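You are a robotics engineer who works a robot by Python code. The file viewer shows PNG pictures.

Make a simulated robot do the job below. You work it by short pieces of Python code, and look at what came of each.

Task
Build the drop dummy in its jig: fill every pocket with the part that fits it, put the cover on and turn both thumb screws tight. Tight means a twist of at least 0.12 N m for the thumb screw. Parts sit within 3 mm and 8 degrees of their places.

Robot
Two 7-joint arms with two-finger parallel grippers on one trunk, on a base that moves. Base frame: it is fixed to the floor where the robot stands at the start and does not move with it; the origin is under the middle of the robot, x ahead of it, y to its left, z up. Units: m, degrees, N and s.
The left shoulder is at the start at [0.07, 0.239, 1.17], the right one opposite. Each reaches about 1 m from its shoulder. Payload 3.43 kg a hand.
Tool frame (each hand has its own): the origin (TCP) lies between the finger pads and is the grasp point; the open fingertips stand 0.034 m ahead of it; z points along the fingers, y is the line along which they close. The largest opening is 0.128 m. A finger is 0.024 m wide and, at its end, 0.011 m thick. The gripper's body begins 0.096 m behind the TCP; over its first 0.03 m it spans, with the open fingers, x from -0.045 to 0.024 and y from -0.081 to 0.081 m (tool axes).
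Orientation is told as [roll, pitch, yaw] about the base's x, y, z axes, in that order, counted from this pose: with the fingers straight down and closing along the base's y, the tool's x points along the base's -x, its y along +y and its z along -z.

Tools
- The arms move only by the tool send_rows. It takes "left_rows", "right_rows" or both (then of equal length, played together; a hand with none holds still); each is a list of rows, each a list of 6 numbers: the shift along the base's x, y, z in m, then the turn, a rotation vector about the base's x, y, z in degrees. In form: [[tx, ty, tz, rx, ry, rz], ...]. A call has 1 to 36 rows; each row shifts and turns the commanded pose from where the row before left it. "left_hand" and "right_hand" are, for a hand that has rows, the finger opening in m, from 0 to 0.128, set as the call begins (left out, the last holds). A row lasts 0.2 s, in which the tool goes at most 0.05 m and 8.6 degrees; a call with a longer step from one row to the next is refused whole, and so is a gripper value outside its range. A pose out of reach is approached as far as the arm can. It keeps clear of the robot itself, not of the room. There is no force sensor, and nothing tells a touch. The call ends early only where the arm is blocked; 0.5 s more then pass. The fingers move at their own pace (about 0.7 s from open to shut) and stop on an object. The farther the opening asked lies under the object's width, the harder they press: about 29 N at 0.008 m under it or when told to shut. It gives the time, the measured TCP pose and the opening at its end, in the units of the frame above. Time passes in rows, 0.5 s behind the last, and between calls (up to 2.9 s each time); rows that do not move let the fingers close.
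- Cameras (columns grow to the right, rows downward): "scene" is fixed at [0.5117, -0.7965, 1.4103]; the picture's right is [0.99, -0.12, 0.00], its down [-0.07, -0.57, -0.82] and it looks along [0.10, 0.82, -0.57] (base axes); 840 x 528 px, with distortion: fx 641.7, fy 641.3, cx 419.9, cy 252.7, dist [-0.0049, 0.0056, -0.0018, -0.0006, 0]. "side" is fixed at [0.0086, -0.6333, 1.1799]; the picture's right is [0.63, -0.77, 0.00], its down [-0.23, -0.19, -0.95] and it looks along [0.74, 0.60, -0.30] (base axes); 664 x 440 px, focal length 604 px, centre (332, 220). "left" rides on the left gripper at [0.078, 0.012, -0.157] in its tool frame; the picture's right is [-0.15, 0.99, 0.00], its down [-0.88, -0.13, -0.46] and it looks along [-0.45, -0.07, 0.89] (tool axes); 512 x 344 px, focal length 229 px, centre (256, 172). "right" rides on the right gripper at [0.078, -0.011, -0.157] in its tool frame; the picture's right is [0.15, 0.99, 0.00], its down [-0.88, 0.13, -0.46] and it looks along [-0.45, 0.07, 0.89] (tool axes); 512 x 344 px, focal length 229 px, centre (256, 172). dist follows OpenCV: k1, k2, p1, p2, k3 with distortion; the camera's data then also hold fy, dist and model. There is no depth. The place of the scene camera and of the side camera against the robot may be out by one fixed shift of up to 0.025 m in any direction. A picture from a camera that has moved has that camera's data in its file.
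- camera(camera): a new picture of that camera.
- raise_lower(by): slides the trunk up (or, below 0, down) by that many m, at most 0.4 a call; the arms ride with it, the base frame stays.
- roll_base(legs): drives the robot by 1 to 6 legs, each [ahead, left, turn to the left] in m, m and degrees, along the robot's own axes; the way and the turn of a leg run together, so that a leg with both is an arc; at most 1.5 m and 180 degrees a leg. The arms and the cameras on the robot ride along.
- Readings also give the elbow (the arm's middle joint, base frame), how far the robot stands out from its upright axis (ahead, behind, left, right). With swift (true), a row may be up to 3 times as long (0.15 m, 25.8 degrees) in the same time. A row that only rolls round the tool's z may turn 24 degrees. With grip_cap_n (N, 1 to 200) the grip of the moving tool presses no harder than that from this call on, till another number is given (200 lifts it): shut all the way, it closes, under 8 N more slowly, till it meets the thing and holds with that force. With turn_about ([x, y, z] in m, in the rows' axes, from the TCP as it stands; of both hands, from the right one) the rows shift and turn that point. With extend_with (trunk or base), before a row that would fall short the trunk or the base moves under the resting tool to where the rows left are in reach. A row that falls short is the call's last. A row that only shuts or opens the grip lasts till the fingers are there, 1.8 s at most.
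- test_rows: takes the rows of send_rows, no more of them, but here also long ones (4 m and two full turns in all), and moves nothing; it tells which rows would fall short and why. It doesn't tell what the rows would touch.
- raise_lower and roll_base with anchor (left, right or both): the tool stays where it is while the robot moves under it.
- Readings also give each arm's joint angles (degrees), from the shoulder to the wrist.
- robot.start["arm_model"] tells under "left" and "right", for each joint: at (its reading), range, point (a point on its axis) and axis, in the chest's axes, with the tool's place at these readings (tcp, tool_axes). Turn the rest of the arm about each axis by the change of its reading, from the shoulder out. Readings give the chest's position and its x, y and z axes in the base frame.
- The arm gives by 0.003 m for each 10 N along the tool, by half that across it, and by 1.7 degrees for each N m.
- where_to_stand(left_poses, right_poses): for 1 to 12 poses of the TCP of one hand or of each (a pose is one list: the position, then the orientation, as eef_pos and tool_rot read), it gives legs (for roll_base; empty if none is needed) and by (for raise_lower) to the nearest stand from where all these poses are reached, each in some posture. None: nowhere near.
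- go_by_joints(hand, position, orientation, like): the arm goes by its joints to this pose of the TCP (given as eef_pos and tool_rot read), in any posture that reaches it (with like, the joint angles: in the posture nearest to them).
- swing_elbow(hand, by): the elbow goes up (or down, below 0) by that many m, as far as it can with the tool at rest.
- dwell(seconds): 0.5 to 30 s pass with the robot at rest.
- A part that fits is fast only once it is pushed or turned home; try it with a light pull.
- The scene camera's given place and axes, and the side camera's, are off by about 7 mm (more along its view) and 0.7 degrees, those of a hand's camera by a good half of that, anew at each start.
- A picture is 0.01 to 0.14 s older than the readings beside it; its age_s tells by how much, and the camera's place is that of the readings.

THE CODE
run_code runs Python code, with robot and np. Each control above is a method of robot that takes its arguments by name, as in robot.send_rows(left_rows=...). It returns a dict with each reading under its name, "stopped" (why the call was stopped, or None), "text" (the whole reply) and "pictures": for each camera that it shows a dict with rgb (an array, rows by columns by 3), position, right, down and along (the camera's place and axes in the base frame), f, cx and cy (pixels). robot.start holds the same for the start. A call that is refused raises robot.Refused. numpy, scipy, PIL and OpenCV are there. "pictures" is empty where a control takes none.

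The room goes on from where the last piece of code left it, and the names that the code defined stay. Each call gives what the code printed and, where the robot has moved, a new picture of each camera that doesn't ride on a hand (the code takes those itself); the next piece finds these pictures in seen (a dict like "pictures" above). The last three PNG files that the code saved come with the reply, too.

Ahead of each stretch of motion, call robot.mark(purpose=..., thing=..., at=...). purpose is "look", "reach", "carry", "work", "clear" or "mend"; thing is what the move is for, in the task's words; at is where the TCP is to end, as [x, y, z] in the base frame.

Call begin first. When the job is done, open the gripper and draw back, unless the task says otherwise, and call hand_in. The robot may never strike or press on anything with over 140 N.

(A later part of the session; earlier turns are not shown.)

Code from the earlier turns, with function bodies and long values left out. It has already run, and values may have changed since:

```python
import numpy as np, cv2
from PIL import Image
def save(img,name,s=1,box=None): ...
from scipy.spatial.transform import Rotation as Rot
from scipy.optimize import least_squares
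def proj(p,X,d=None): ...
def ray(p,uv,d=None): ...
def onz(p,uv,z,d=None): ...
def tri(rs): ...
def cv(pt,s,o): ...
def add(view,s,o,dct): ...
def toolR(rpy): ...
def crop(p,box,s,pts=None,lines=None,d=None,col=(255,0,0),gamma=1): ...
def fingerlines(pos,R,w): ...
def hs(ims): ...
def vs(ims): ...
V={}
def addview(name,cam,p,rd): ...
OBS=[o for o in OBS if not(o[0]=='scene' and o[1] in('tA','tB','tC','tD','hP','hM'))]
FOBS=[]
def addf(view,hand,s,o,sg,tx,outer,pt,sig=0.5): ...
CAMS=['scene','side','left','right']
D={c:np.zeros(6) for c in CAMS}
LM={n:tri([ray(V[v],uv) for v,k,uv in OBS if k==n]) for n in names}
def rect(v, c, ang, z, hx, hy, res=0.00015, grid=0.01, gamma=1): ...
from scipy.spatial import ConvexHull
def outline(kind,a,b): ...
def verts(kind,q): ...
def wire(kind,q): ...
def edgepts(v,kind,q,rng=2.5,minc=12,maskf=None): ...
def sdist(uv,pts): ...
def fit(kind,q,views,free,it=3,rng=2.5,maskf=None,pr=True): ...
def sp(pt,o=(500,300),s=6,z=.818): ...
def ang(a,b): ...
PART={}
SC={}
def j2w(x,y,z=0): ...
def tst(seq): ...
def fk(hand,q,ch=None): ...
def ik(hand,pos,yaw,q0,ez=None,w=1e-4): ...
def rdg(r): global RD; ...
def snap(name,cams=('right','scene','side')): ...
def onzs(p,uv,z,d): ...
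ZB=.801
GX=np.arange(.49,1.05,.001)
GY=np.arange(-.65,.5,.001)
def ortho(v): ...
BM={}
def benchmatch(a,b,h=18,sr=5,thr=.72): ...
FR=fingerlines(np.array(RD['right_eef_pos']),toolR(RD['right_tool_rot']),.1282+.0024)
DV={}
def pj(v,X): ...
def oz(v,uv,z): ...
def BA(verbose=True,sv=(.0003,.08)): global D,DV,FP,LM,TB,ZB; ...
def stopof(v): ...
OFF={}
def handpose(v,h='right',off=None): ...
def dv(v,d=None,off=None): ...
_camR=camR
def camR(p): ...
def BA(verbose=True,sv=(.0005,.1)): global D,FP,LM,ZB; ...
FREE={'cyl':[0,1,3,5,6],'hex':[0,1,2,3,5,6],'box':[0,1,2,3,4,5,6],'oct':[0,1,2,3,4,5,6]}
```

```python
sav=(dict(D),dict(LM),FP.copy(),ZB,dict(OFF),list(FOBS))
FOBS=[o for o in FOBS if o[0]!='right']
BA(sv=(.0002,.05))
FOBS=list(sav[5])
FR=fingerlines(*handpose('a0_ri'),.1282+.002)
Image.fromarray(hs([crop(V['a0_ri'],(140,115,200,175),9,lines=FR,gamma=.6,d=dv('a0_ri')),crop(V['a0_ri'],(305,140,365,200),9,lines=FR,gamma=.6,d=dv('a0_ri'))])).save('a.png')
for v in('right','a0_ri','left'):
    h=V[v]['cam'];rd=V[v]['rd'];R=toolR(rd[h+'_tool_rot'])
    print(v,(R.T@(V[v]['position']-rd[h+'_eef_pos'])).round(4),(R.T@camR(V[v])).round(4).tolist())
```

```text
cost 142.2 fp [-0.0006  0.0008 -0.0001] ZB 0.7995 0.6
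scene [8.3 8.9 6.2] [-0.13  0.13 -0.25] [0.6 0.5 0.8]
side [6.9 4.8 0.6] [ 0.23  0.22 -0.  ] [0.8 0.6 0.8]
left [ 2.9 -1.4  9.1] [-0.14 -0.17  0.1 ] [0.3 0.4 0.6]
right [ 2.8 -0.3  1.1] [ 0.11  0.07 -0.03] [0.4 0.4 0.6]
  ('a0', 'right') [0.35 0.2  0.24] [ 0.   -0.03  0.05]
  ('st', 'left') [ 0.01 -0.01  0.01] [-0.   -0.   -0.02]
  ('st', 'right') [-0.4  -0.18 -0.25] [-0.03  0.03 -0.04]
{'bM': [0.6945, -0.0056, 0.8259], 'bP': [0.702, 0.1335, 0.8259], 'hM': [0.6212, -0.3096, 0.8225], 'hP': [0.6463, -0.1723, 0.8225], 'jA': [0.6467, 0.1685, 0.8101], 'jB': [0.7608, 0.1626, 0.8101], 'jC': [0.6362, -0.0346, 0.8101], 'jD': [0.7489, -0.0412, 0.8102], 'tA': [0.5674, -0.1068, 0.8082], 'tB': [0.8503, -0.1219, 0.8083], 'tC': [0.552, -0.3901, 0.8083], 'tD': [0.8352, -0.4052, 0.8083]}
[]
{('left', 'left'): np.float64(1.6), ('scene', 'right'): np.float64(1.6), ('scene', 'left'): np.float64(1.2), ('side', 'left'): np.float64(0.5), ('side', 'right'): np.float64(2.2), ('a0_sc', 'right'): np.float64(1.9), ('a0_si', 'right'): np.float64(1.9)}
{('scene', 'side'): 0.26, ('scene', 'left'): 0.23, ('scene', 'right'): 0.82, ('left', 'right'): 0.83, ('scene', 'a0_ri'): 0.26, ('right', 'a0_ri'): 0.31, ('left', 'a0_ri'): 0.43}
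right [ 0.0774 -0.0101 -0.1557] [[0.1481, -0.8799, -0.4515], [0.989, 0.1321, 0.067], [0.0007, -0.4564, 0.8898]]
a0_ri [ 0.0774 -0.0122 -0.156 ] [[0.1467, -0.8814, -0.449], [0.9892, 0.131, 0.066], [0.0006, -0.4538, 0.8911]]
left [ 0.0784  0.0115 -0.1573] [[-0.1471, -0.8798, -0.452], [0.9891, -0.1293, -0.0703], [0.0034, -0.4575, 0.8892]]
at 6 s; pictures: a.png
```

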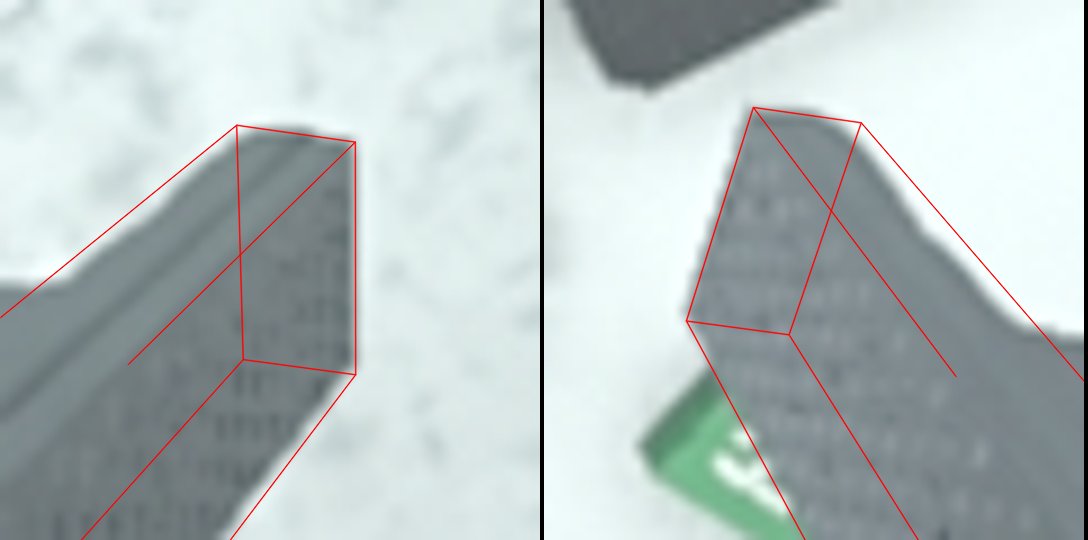

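```python
def orth(M): u,s,vt=np.linalg.svd(M); return u@vt
MT={'right':(np.array([.0777,-.0113,-.1563]),orth(np.array([[0.1474,-0.8806,-0.4503],[0.9891,0.1315,0.0665],[0.0006,-0.4551,0.8905]]))),
    'left':(np.array([.0782,.0115,-.1571]),orth(np.array([[-0.1471,-0.8798,-0.452],[0.9891,-0.1293,-0.0703],[0.0034,-0.4575,0.8892]])))}
STOP={}
def fixview(v):
    p=V[v];h=p['cam']
    if 'raw' not in p: p['raw']=(np.array(p['position'],float),_camR(p))
    c,Rc=p['raw']; rd=p['rd']; t,Rm=MT[h]
    R1=toolR(rd[h+'_tool_rot']);p1=np.array(rd[h+'_eef_pos']); R2=Rc@Rm.T
    R=orth(R1+R2); p2=c-R2@t; pos=(p1+p2)/2
    p['dis']=np.r_[(p2-p1)*1e3,np.degrees(Rot.from_matrix(R2@R1.T).as_rotvec())]
    STOP[(stopof(v),h)]=(pos,R)
    p['position']=pos+R@t; p['R']=R@Rm; p['right'],p['down'],p['along']=p['R'].T
    print(v,'cam-vs-tcp',p['dis'].round(2))
for v in('right','left','a0_ri'): fixview(v)
def handpose(v,h='right',off=None):
    off=OFF if off is None else off
    pos,R=STOP[(stopof(v),h)]; o=off.get((stopof(v),h),np.zeros(6))
    return pos+o[:3],Rot.from_rotvec(o[3:]).as_matrix()@R
def snap(name,cams=('right','scene','side')):
    for c in cams:
        r=robot.camera(camera=c); addview(name+'_'+c[:2],c,r['pictures'][c],RD)
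        if c in('left','right'): fixview(name+'_'+c[:2])
BA()
```

```text
right cam-vs-tcp [ 0.56  1.31 -0.5   0.01 -0.08  0.04]
left cam-vs-tcp [-0.15 -0.01  0.22 -0.   -0.    0.  ]
a0_ri cam-vs-tcp [-0.67 -0.74 -0.45  0.06  0.06 -0.04]
cost 126.8 fp [-0.0006  0.0009 -0.0001] ZB 0.7994 0.69
scene [8.9 9.2 4.9] [-0.13  0.09 -0.28] [0.8 0.6 1.1]
side [ 7.3  5.  -0.6] [ 0.24  0.2  -0.02] [1.1 0.6 1.1]
left [ 2.7 -1.4  8.6] [-0.13 -0.13  0.04] [0.4 0.5 0.7]
right [2.  0.1 1.1] [ 0.11  0.08 -0.08] [0.3 0.4 0.6]
  ('a0', 'right') [0.47 0.08 0.26] [0.02 0.02 0.03]
  ('st', 'left') [ 0.   -0.19 -0.01] [-0.02 -0.01 -0.03]
  ('st', 'right') [-0.51  0.15 -0.21] [ 0.   -0.01 -0.  ]
{'bM': [0.6944, -0.0058, 0.8258], 'bP': [0.7018, 0.1334, 0.8258], 'hM': [0.6214, -0.3103, 0.8223], 'hP': [0.6465, -0.1727, 0.8223], 'jA': [0.6464, 0.1684, 0.8099], 'jB': [0.7607, 0.1627, 0.81], 'jC': [0.6361, -0.0349, 0.81], 'jD': [0.749, -0.0414, 0.8101], 'tA': [0.5674, -0.1072, 0.808], 'tB': [0.8506, -0.1221, 0.8081], 'tC': [0.5522, -0.3908, 0.8081], 'tD': [0.8357, -0.4057, 0.8081]}
[]
{('left', 'left'): np.float64(1.4), ('right', 'right'): np.float64(0.5), ('scene', 'right'): np.float64(0.6), ('scene', 'left'): np.float64(1.2), ('side', 'left'): np.float64(0.5), ('side', 'right'): np.float64(0.4), ('a0_sc', 'right'): np.float64(1.3), ('a0_si', 'right'): np.float64(1.7)}
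{('scene', 'side'): 0.26, ('scene', 'left'): 0.22, ('scene', 'right'): 0.82, ('left', 'right'): 0.83, ('scene', 'a0_ri'): 0.2, ('right', 'a0_ri'): 0.29, ('left', 'a0_ri'): 0.45}
at 6 s; pictures: none, as the robot has not moved
```

```python
for k,(kind,q) in PART.items():
    views=['scene','side']+(['right'] if k not in('hex','cover') else [])+(['left'] if k in('G','rec','cover') else [])+(['a0_ri'] if k not in('rec',) else [])
    print(k,end=' '); PART[k]=(kind,fit(kind,q,views,FREE[kind],it=2))
CMD=dict(p=np.array([.588,-.365,.93]),yaw=-48.)
def ss(t): t=np.clip(t,0,1); return t*t*(3-2*t)
def plan(p1,yaw1,up0=0.,up1=0.,vmax=.04,wmax=7.5,nmin=3,p0=None,yaw0=None,y0=0.,y1=1.):
    p0=CMD['p'] if p0 is None else np.array(p0); yaw0=CMD['yaw'] if yaw0 is None else yaw0; p1=np.array(p1,float)
    u=np.linspace(0,1,600)[:,None]
    if up0 or up1:
        a=p0+[0,0,up0];b=p1+[0,0,up1]; C=[p0,p0+[0,0,up0*.6],a,b,p1+[0,0,up1*.6],p1]
        from math import comb
        path=sum(comb(5,i)*u**i*(1-u)**(5-i)*C[i] for i in range(6))
        yw=yaw0+(yaw1-yaw0)*ss((u[:,0]-.12)/.8)
    else:
        path=p0+(p1-p0)*u; yw=yaw0+(yaw1-yaw0)*np.clip((u[:,0]-y0)/(y1-y0),0,1)
    cost=np.r_[0,np.cumsum(np.hypot(np.linalg.norm(np.diff(path,axis=0),axis=1)/vmax,np.diff(yw)/wmax)+1e-9)]
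    n=max(nmin,int(np.ceil(cost[-1]*1.3)))
    t=np.linspace(0,1,401); vel=np.minimum(1,np.minimum(t,1-t)/.22+.02); s=np.r_[0,np.cumsum((vel[1:]+vel[:-1])/2)]; s/=s[-1]
    sk=np.interp(np.linspace(0,1,n+1),t,s)*cost[-1]
    Pk=np.stack([np.interp(sk,cost,path[:,i]) for i in range(3)],1); Yk=np.interp(sk,cost,yw)
    return np.c_[np.diff(Pk,axis=0),np.zeros((n,2)),np.diff(Yk)]
def send(rows,hand=None,**kw):
    rows=np.array(rows,float)
    a=dict(right_rows=rows.round(6).tolist(),**kw)
    if hand is not None: a['right_hand']=float(hand)
    r=robot.send_rows(**a)
    CMD['p']=CMD['p']+rows[:,:3].sum(0); CMD['yaw']+=rows[:,5].sum()
    rdg(r); print('   cmd',CMD['p'].round(4),round(CMD['yaw'],2),'rows',len(rows),'read-cmd mm',((r['right_eef_pos']-CMD['p'])*1e3).round(1))
    ex=[l for l in r['text'].split('\n') if not any(l.startswith(s) for s in('t:','left_','right_','trunk','robot x','stands','chest'))]
    if ex: print('   ',ex)
    return r
GZ=.8078+.0058+.034
q=PART['small'][1]; g=np.array([q[0],q[1],GZ])
lr=plan([.53,.37,1.09],0,p0=[.6385,.07,1.0553],yaw0=0)
rr=plan(g,-48,nmin=len(lr))
robot.mark(purpose='reach',thing='small brass disc',at=g.round(4).tolist())
send(rr,.034,left_rows=lr.round(6).tolist())
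snap('a1')
print(RD['left_eef_pos'])
def fl(v): return fingerlines(*handpose(v),V[v]['rd']['right_width']+.0018)
def around(v,X,r,s,lines=None,gamma=1,ry=None):
    u=pj(v,X)[0].round().astype(int); H,W=V[v]['rgb'].shape[:2]; ry=r if ry is None else ry
    x0=int(np.clip(u[0]-r,0,W-2*r));y0=int(np.clip(u[1]-ry,0,H-2*ry))
    return crop(V[v],(x0,y0,x0+2*r,y0+2*ry),s,lines=lines,d=dv(v),gamma=gamma)
def look3(st,X,lines=None,name='a.png',r=35,s=7,gamma=.8):
    Image.fromarray(hs([around(st+'_'+c,X,r,s,lines,gamma) for c in('ri','sc','si')])).save(name)
look3('a1',[*g[:2],.815],wire(*PART['small'])+fl('a1_ri'))
```

```text
big cyl [0.7632, -0.1618, 0.0, 0.0225, 0.0, 0.808, 0.0105] n [56, 46, 30, 74] rms 0.15
hex hex [0.806, -0.1782, 50.4561, 0.0209, 0.0, 0.808, 0.0106] n [39, 27, 49] rms 0.15
G box [0.7213, -0.2203, -53.9034, 0.0164, 0.016, 0.8081, 0.0109] n [38, 30, 14, 26, 52] rms 0.18
bat box [0.7805, -0.2634, 20.3383, 0.0219, 0.0555, 0.8078, 0.0111] n [109, 85, 46, 91] rms 0.16
rec box [0.7265, -0.3405, -73.6004, 0.0224, 0.0356, 0.808, 0.0108] n [89, 56, 30, 53] rms 0.21
bar box [0.6554, -0.3618, -85.4198, 0.0141, 0.0458, 0.8079, 0.0108] n [99, 63, 30, 53] rms 0.3
small cyl [0.5883, -0.3643, 0.0, 0.0157, 0.0, 0.808, 0.0107] n [55, 50, 25, 46] rms 0.21
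cover oct [0.6342, -0.2414, -10.2253, 0.0755, 0.1594, 0.8075, 0.0146] n [295, 268, 231, 429] rms 0.18
t 9.2 stopped None R [0.5883, -0.3645, 0.8476] [0.1, 0.3, -48.3] w 0.0339 q [73.9, 56.7, -79.9, 102.3, -99.3, 88.3, -86.8]
   cmd [ 0.5883 -0.3643  0.8476] -48.0 rows 11 read-cmd mm [ 0.  -0.2  0. ]
    ["left joints allow a turn about the tool's z of: [40.0, -300.0]", "right joints allow a turn about the tool's z of: [260.0, -80.0]"]
a1_ri cam-vs-tcp [-1.27  1.01 -0.2  -0.19 -0.12  0.02]
[0.5292, 0.3716, 1.0913]
at 9 s; pictures: scene, side, a.png
```

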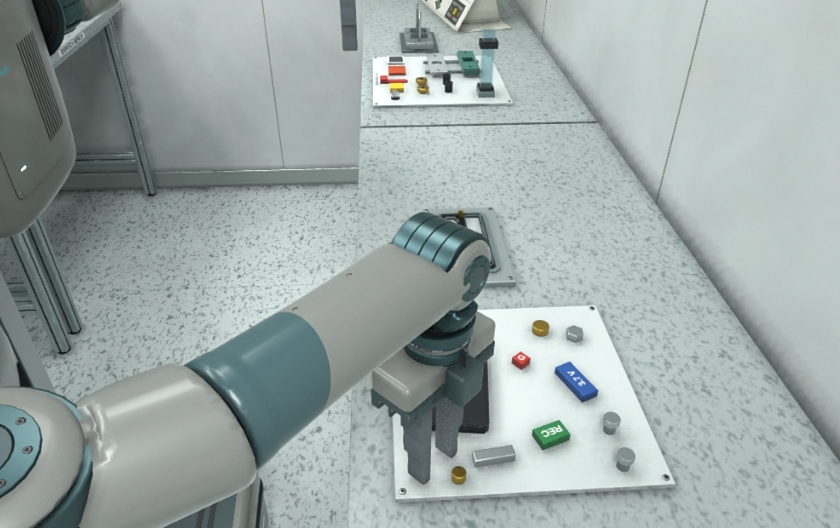

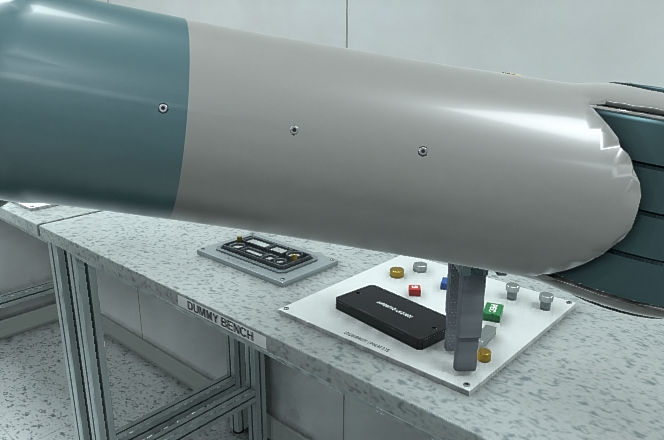

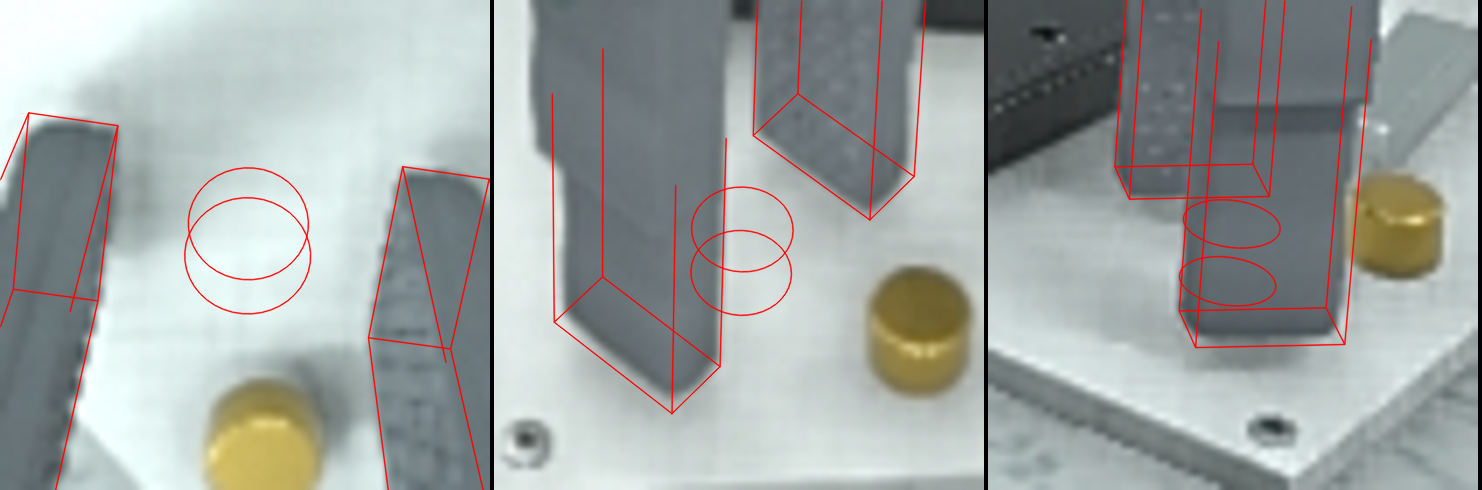

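```python
q=PART['small'][1].copy(); old=q[:2].copy()
q[:2]=oz('a1_sc',(458.7,471.8),.8187)[:2]
q=fit('cyl',q,['a1_sc','a1_ri','a1_si'],[0,1],it=4); 
q2=fit('cyl',q,['a1_sc','a1_ri','a1_si'],[0,1,3,5,6],it=2)
PART['small']=('cyl',q); print(q[:2]-old)
pos,R=handpose('a1_ri'); print('in tool frame',(R.T@(np.r_[q[:2],.8136]-pos)).round(4))
Ls=sum([wire(*PART[k]) for k in PART],[])
Image.fromarray(crop(V['a1_sc'],(380,300,690,505),4,lines=Ls,d=D['scene'])).save('a.png')
Image.fromarray(crop(V['a1_ri'],(0,0,512,344),3,lines=Ls,d=dv('a1_ri'))).save('b.png')
```

```text
cyl [0.6131, -0.3821, 0.0, 0.0157, 0.0, 0.808, 0.0107] n [56, 46, 30] rms 0.23
cyl [0.6131, -0.3821, 0.0, 0.0158, 0.0, 0.8081, 0.0105] n [56, 46, 30] rms 0.22
[ 0.02479541 -0.01774252]
in tool frame [-0.0305  0.0069  0.0338]
at 9 s; pictures: a.png, b.png
```

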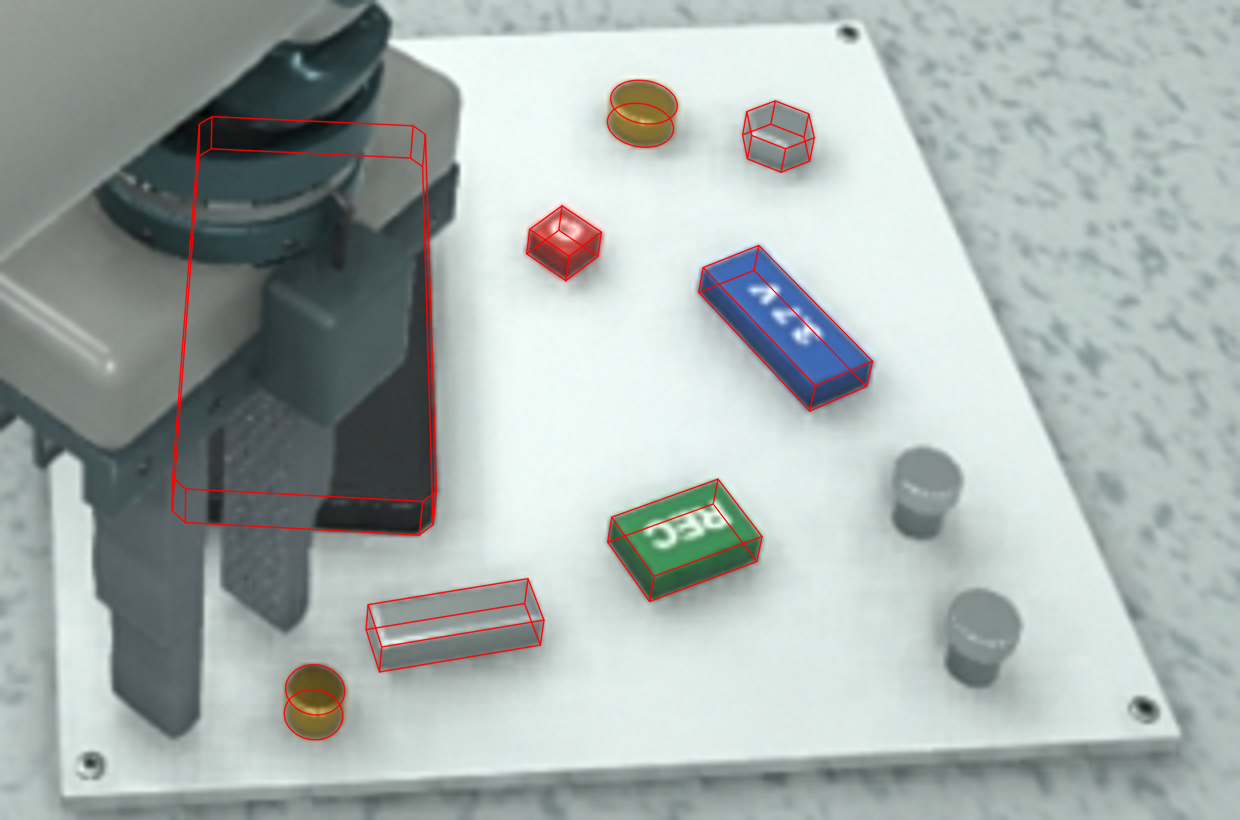

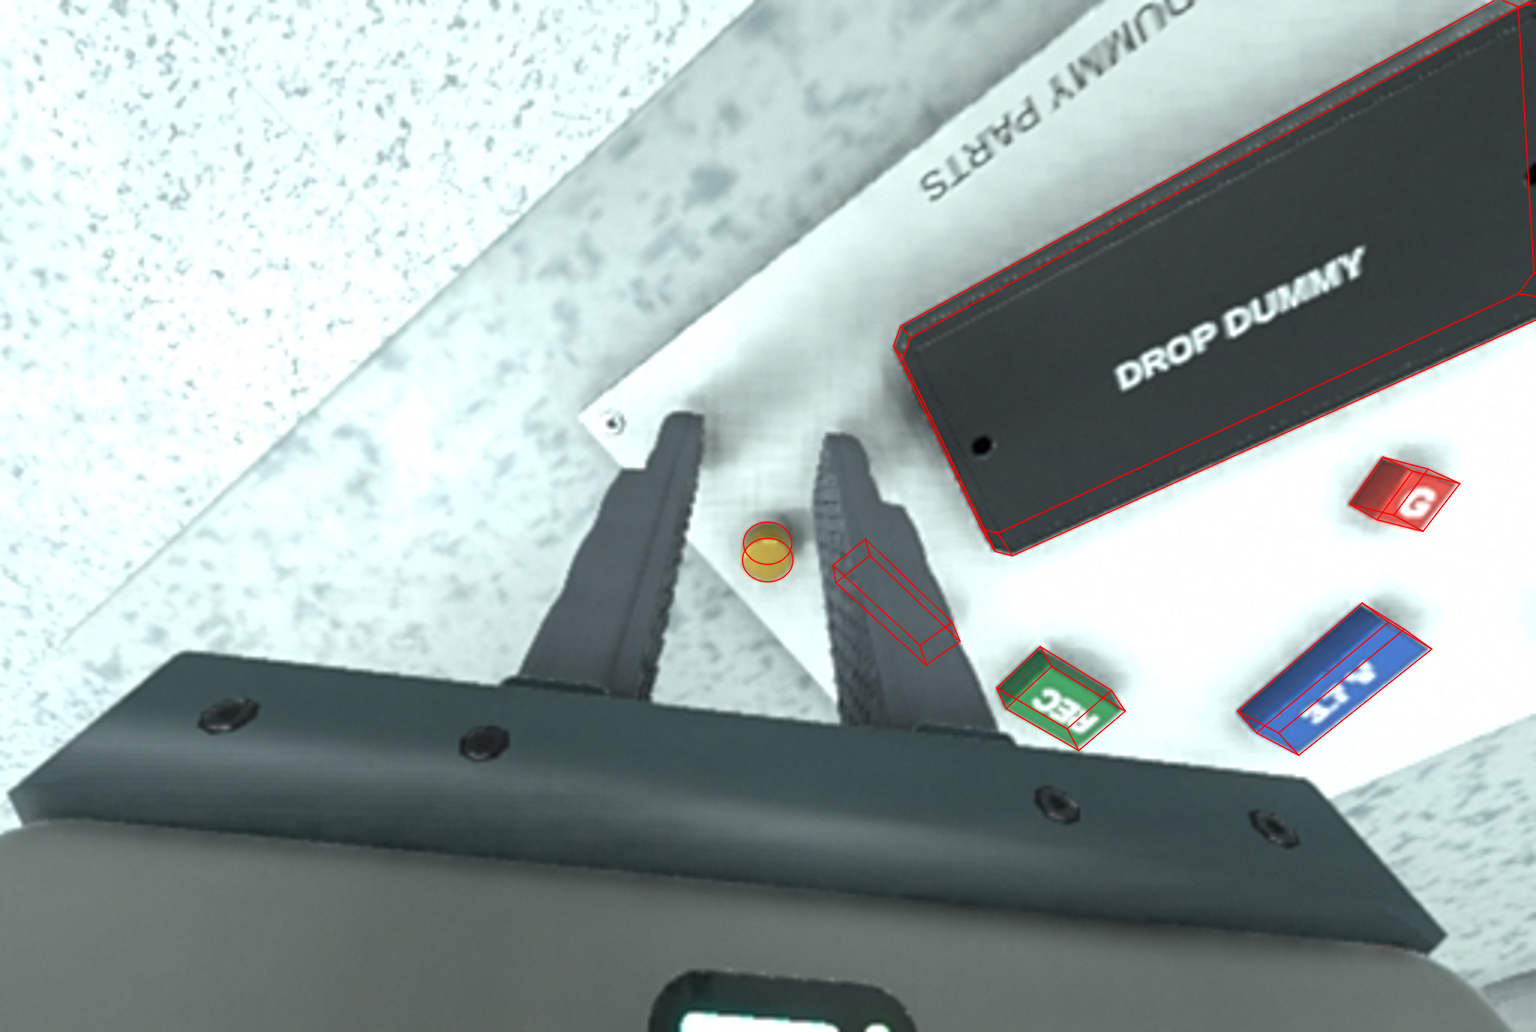

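```python
benchmatch('scene','a1_ri')
def fingerpoly(p,yaw,w,th=.0105):
    R=toolR([0,0,yaw]); out=[]
    for sg in(1,-1):
        a=sg*(w/2+.0005);b=sg*(w/2+th+.0005)
        out.append((np.array([[.012,a,.034],[-.012,a,.034],[-.012,b,.034],[.012,b,.034]])@R.T+p)[:,:2])
    return out
def polyd(A,B):
    return max(max((B@e[:2]+e[2]).min() for e in ConvexHull(A).equations),max((A@e[:2]+e[2]).min() for e in ConvexHull(B).equations))
def obstacles():
    ob={k:(verts(*PART[k])[:len(verts(*PART[k]))//2,:2],PART[k][1][5]+PART[k][1][6]) for k in PART}
    for k in('bP','bM'): ob[k]=(outline('cyl',.0105,0)+LM[k][:2],LM[k][2])
    for k in SC: ob[k]=(outline('cyl',.02,0)+SC[k][:2],SC[k][2])
    return ob
def clear(rows,w,skip=(),p0=None,yaw0=None):
    p=(CMD['p'] if p0 is None else np.array(p0)).copy(); y=CMD['yaw'] if yaw0 is None else yaw0; best={}; ob=obstacles()
    for r in rows:
        for _ in range(3):
            p=p+r[:3]/3;y+=r[5]/3
            if p[2]-.034>.85: continue
            F=fingerpoly(p,y,w)
            for k,(poly,top) in ob.items():
                if k in skip or np.linalg.norm(poly.mean(0)-p[:2])>.15: continue
                d=max(min(polyd(f,poly) for f in F),p[2]-.034-top)
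                best[k]=min(best.get(k,1),d)
    print('clear mm',{k:round(float(v)*1e3,1) for k,v in best.items() if v<.012}); return min(best.values()) if best else 1
g=np.array([*PART['small'][1][:2],GZ])
rr=plan(g,-8,up0=.018,up1=.018,vmax=.015)
if clear(rr,.034)>.003:
    robot.mark(purpose='mend',thing='small brass disc, which has shifted',at=g.round(4).tolist())
    send(rr)
    snap('a2')
    look3('a2',[*g[:2],.815],wire(*PART['small'])+fl('a2_ri'))
```

```text
scene a1_ri 1 [-0.87 -0.66] [0. 0.]
clear mm {'bar': 3.2, 'small': 7.8}
t 11.5 stopped None R [0.613, -0.3819, 0.847] [0.2, 0.2, -8.1] w 0.0339 q [75.3, 55.5, -81.5, 96.1, -98.6, 87.1, -131.8]
   cmd [ 0.6131 -0.3821  0.8476] -8.0 rows 9 read-cmd mm [-0.1  0.2 -0.6]
    ["right joints allow a turn about the tool's z of: [300.0, -40.0]"]
a2_ri cam-vs-tcp [-0.22  1.38  0.23 -0.22 -0.05 -0.05]
at 11 s; pictures: scene, side, a.png
```

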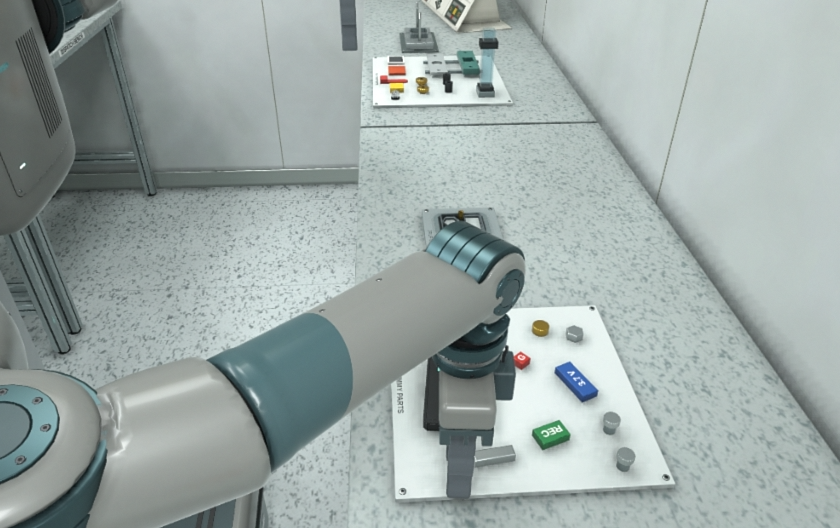

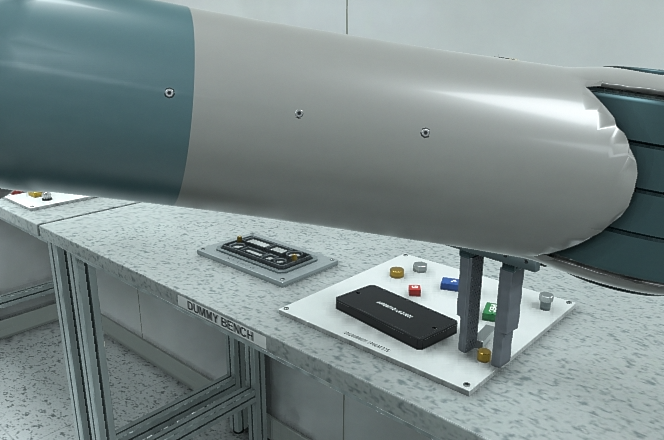

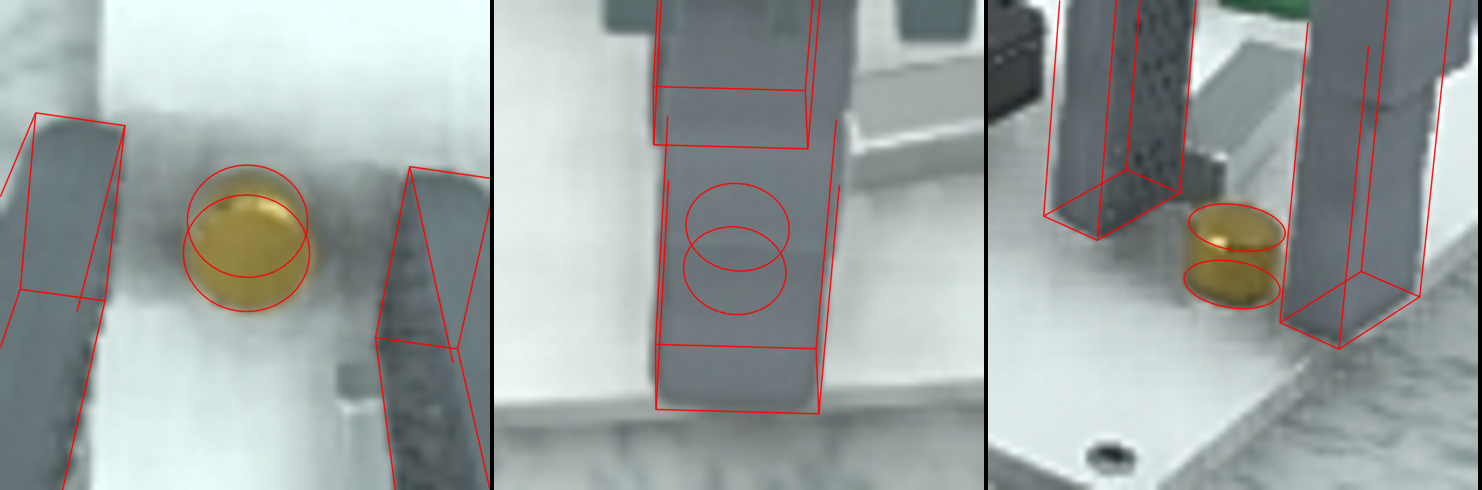

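```python
JC=(LM['bP']+LM['bM'])/2; e=LM['bP']-LM['bM']; JA=np.degrees(np.arctan2(e[1],e[0]))-90; print(JC,JA)
Z=np.zeros((1,6))
robot.mark(purpose='reach',thing='small brass disc',at=CMD['p'].round(4).tolist())
r=send(Z,0,grip_cap_n=15)
snap('a3')
if .011<r['right_width']<.018:
    PZ=GZ+(.8135-.8078)
    t=j2w(-.0185,-.056,PZ)
    robot.mark(purpose='carry',thing='small brass disc',at=t.round(4).tolist())
    send(plan(t+[0,0,.025],-48,up0=.06,up1=.035))
    snap('a4')
    Image.fromarray(crop(V['a4_ri'],(130,0,430,240),5,gamma=.8)).save('b.png')
    look3('a4',[*t[:2],.825],fl('a4_ri'))
```

```text
[0.69813333 0.06377143 0.82578761] -3.0295374325545055
t 12.6 stopped None R [0.6126, -0.3816, 0.8469] [-0.1, -0.2, -8.0] w 0.0151 q [75.2, 55.6, -81.5, 96.4, -98.8, 86.9, -131.5]
   cmd [ 0.6131 -0.3821  0.8476] -8.0 rows 1 read-cmd mm [-0.5  0.5 -0.7]
    ["right joints allow a turn about the tool's z of: [300.0, -40.0]"]
a3_ri cam-vs-tcp [-0.22 -0.49 -0.22  0.15  0.05 -0.09]
t 16.9 stopped None R [0.6772, 0.0085, 0.8781] [0.1, -0.1, -47.9] w 0.0151 q [80.4, 9.6, -82.3, 74.1, -101.2, 93.0, -68.5]
   cmd [0.6767 0.0088 0.8783] -48.0 rows 16 read-cmd mm [ 0.5 -0.3 -0.2]
    ["right joints allow a turn about the tool's z of: [250.0, -100.0]"]
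a4_ri cam-vs-tcp [-1.49  1.76 -0.26 -0.07 -0.21 -0.14]
at 17 s; pictures: scene, side, b.png, a.png
```

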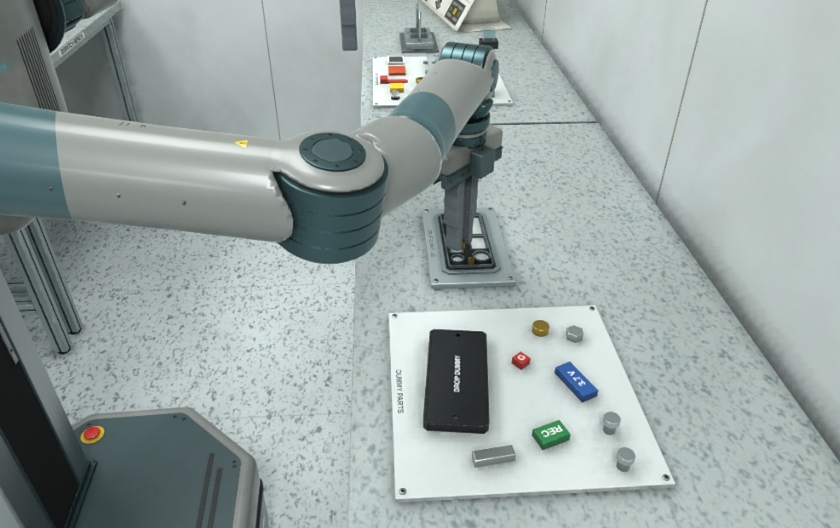

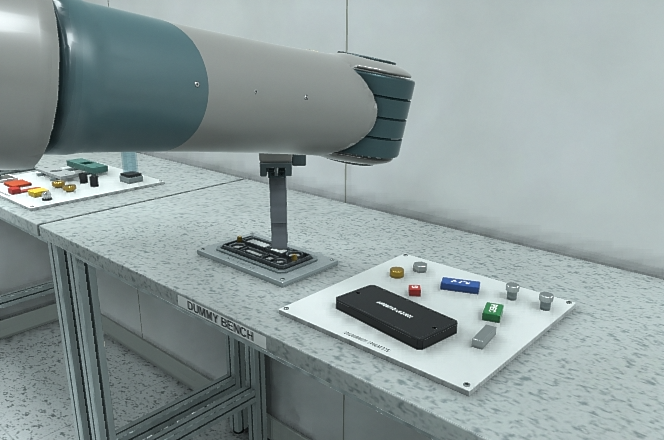

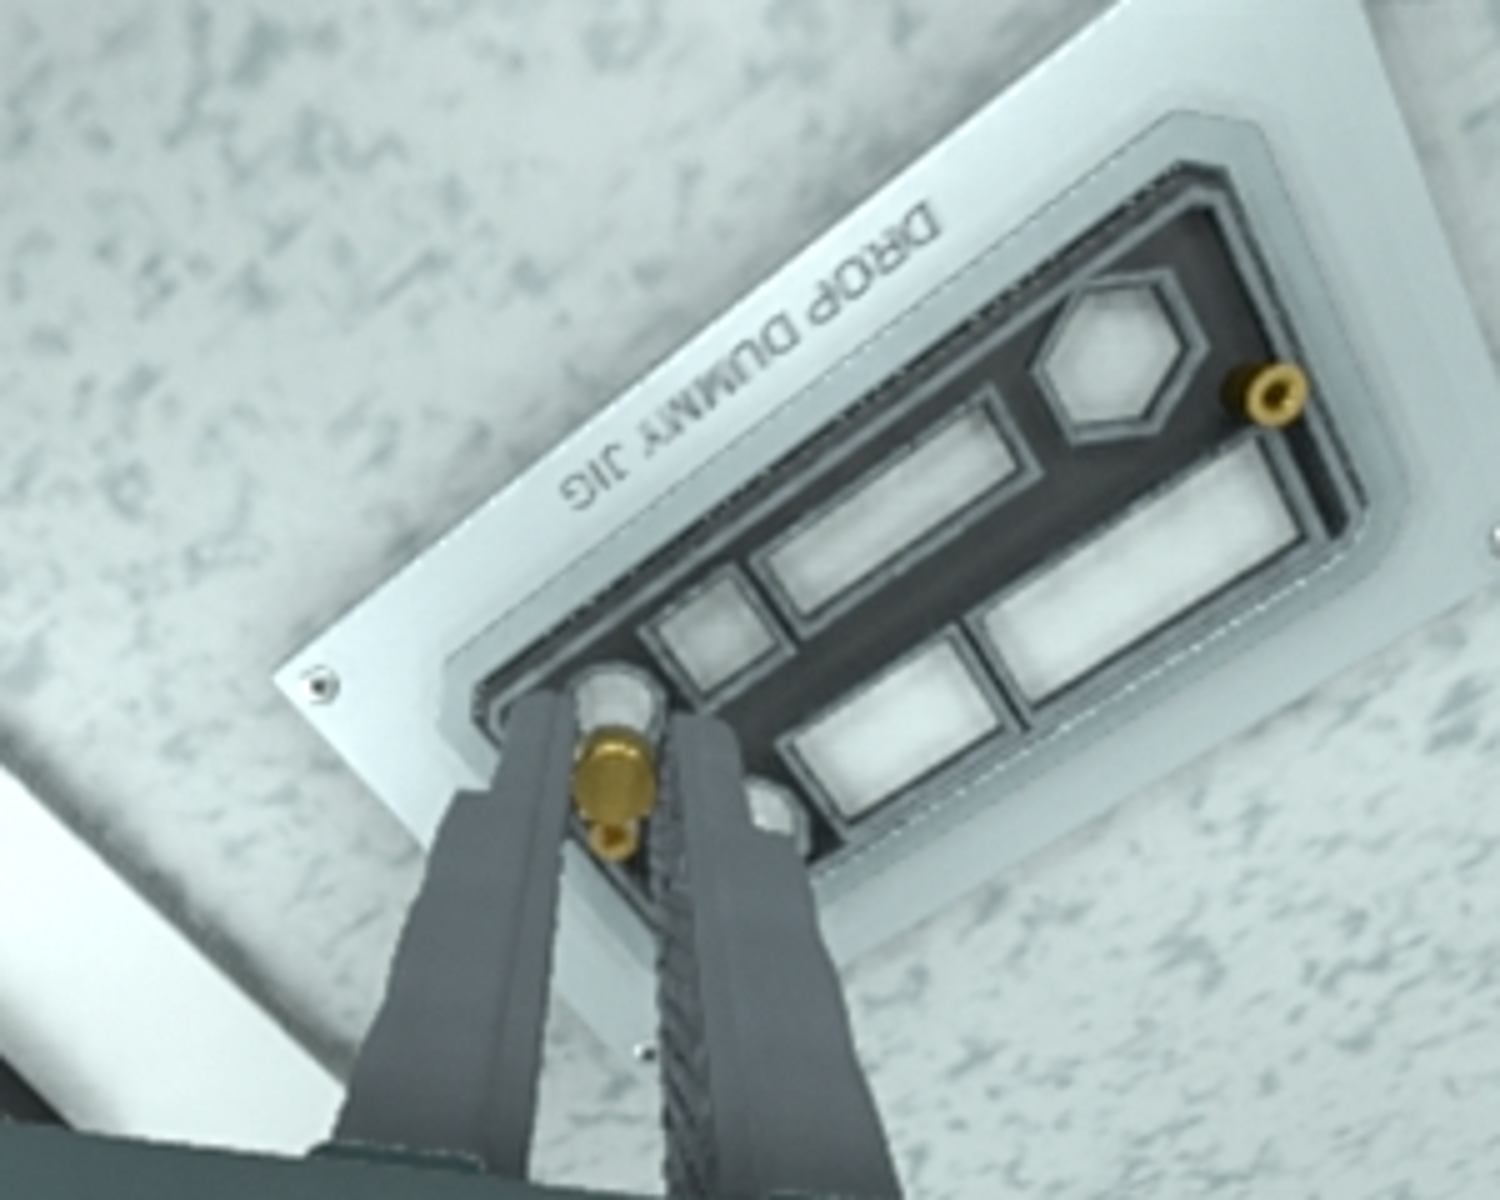

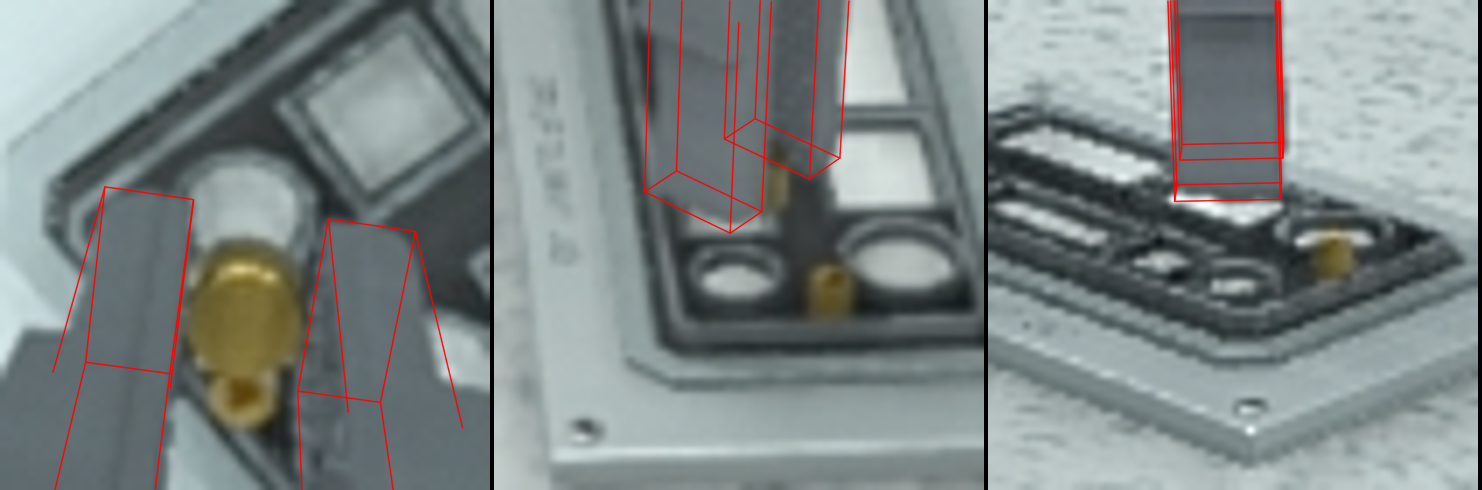

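```python
def fixview(v,pr=True):
    p=V[v];h=p['cam']
    if 'raw' not in p: p['raw']=(np.array(p['position'],float),_camR(p))
    c,Rc=p['raw']; rd=p['rd']; t,Rm=MT[h]
    R1=toolR(rd[h+'_tool_rot']);p1=np.array(rd[h+'_eef_pos']); R2=Rc@Rm.T
    R=orth(R1+R2); p2=c-R2@t; pos=p1*.8+p2*.2
    STOP[(stopof(v),h)]=(pos,R)
    p['position']=pos+R@t; p['R']=R@Rm; p['right'],p['down'],p['along']=p['R'].T
for v in V:
    if V[v]['cam'] in('left','right'): fixview(v)
add('a4_ri',5,(130,0),dict(jC=(317,687),jD=(646,1053),bP=(1277,395),bM=(615,838)))
add('a1_ri',3,(0,0),dict(tC=(612,423),hM=(982,445)))
for v in('a4_ri','a2_ri','a3_ri'): benchmatch('scene',v)
benchmatch('left','a4_ri')
BA(sv=(.0004,.12))
JC=(LM['bP']+LM['bM'])/2; e=LM['bP']-LM['bM']; JA=np.degrees(np.arctan2(e[1],e[0]))-90; print(JC,JA,np.linalg.norm(e))
Image.fromarray(vs([rect('a4_ri',JC,JA,.8175,.045,.09,res=.000125,gamma=.7),rect('left',JC,JA,.8175,.045,.09,res=.000125,gamma=.7)])).save('a.png')
Image.fromarray(vs([rect('scene',JC,JA,.8175,.045,.09,res=.000125,gamma=.7),rect('side',JC,JA,.8175,.045,.09,res=.000125,gamma=.7)])).save('b.png')
```

```text
scene a4_ri 58 [-0.43 -0.22] [0.18 0.26]
scene a2_ri 0  
scene a3_ri 0  
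left a4_ri 50 [-0.38 -0.3 ] [0.33 0.26]
cost 180.3 fp [-0.0006  0.001  -0.0001] ZB 0.7994 0.61
scene [9.2 9.3 4.4] [-0.13  0.06 -0.31] [0.6 0.5 0.8]
side [ 8.  5. -1.] [ 0.24  0.17 -0.03] [0.8 0.6 0.9]
left [ 2.4 -1.4  8.4] [-0.13 -0.06 -0.  ] [0.5 0.5 0.6]
right [ 2.1 -0.1  1. ] [ 0.07  0.07 -0.11] [0.3 0.4 0.6]
  ('a0', 'right') [ 0.31 -0.41  0.18] [0.02 0.03 0.04]
  ('a1', 'right') [-0.01  0.27  0.  ] [ 0.03 -0.03  0.05]
  ('a4', 'right') [0.11 0.36 0.09] [-0.07 -0.01 -0.08]
  ('st', 'left') [-0.14 -0.33  0.02] [-0.06 -0.   -0.05]
  ('st', 'right') [-0.27  0.09 -0.29] [0.01 0.03 0.02]
{'bM': [0.6944, -0.0059, 0.8258], 'bP': [0.7016, 0.1334, 0.8257], 'hM': [0.6215, -0.3105, 0.8224], 'hP': [0.6464, -0.1729, 0.8224], 'jA': [0.6461, 0.1681, 0.8101], 'jB': [0.7604, 0.1624, 0.8101], 'jC': [0.6357, -0.0355, 0.8102], 'jD': [0.7489, -0.0417, 0.8103], 'tA': [0.5673, -0.1075, 0.808], 'tB': [0.8505, -0.1222, 0.8081], 'tC': [0.5523, -0.3912, 0.8082], 'tD': [0.8359, -0.4059, 0.8081]}
[]
{('left', 'left'): np.float64(1.3), ('right', 'right'): np.float64(0.5), ('scene', 'right'): np.float64(0.6), ('scene', 'left'): np.float64(1.2), ('side', 'left'): np.float64(0.4), ('side', 'right'): np.float64(0.4), ('a0_sc', 'right'): np.float64(1.3), ('a0_si', 'right'): np.float64(1.6)}
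{('scene', 'side'): 0.26, ('scene', 'left'): 0.23, ('scene', 'right'): 0.82, ('left', 'right'): 0.82, ('scene', 'a0_ri'): 0.21, ('right', 'a0_ri'): 0.32, ('left', 'a0_ri'): 0.45, ('scene', 'a1_ri'): 0.11, ('scene', 'a4_ri'): 0.66, ('left', 'a4_ri'): 0.98}
[0.69800387 0.06376914 0.82573799] -2.9335561124088656 0.1395298223480012
at 17 s; pictures: a.png, b.png
```

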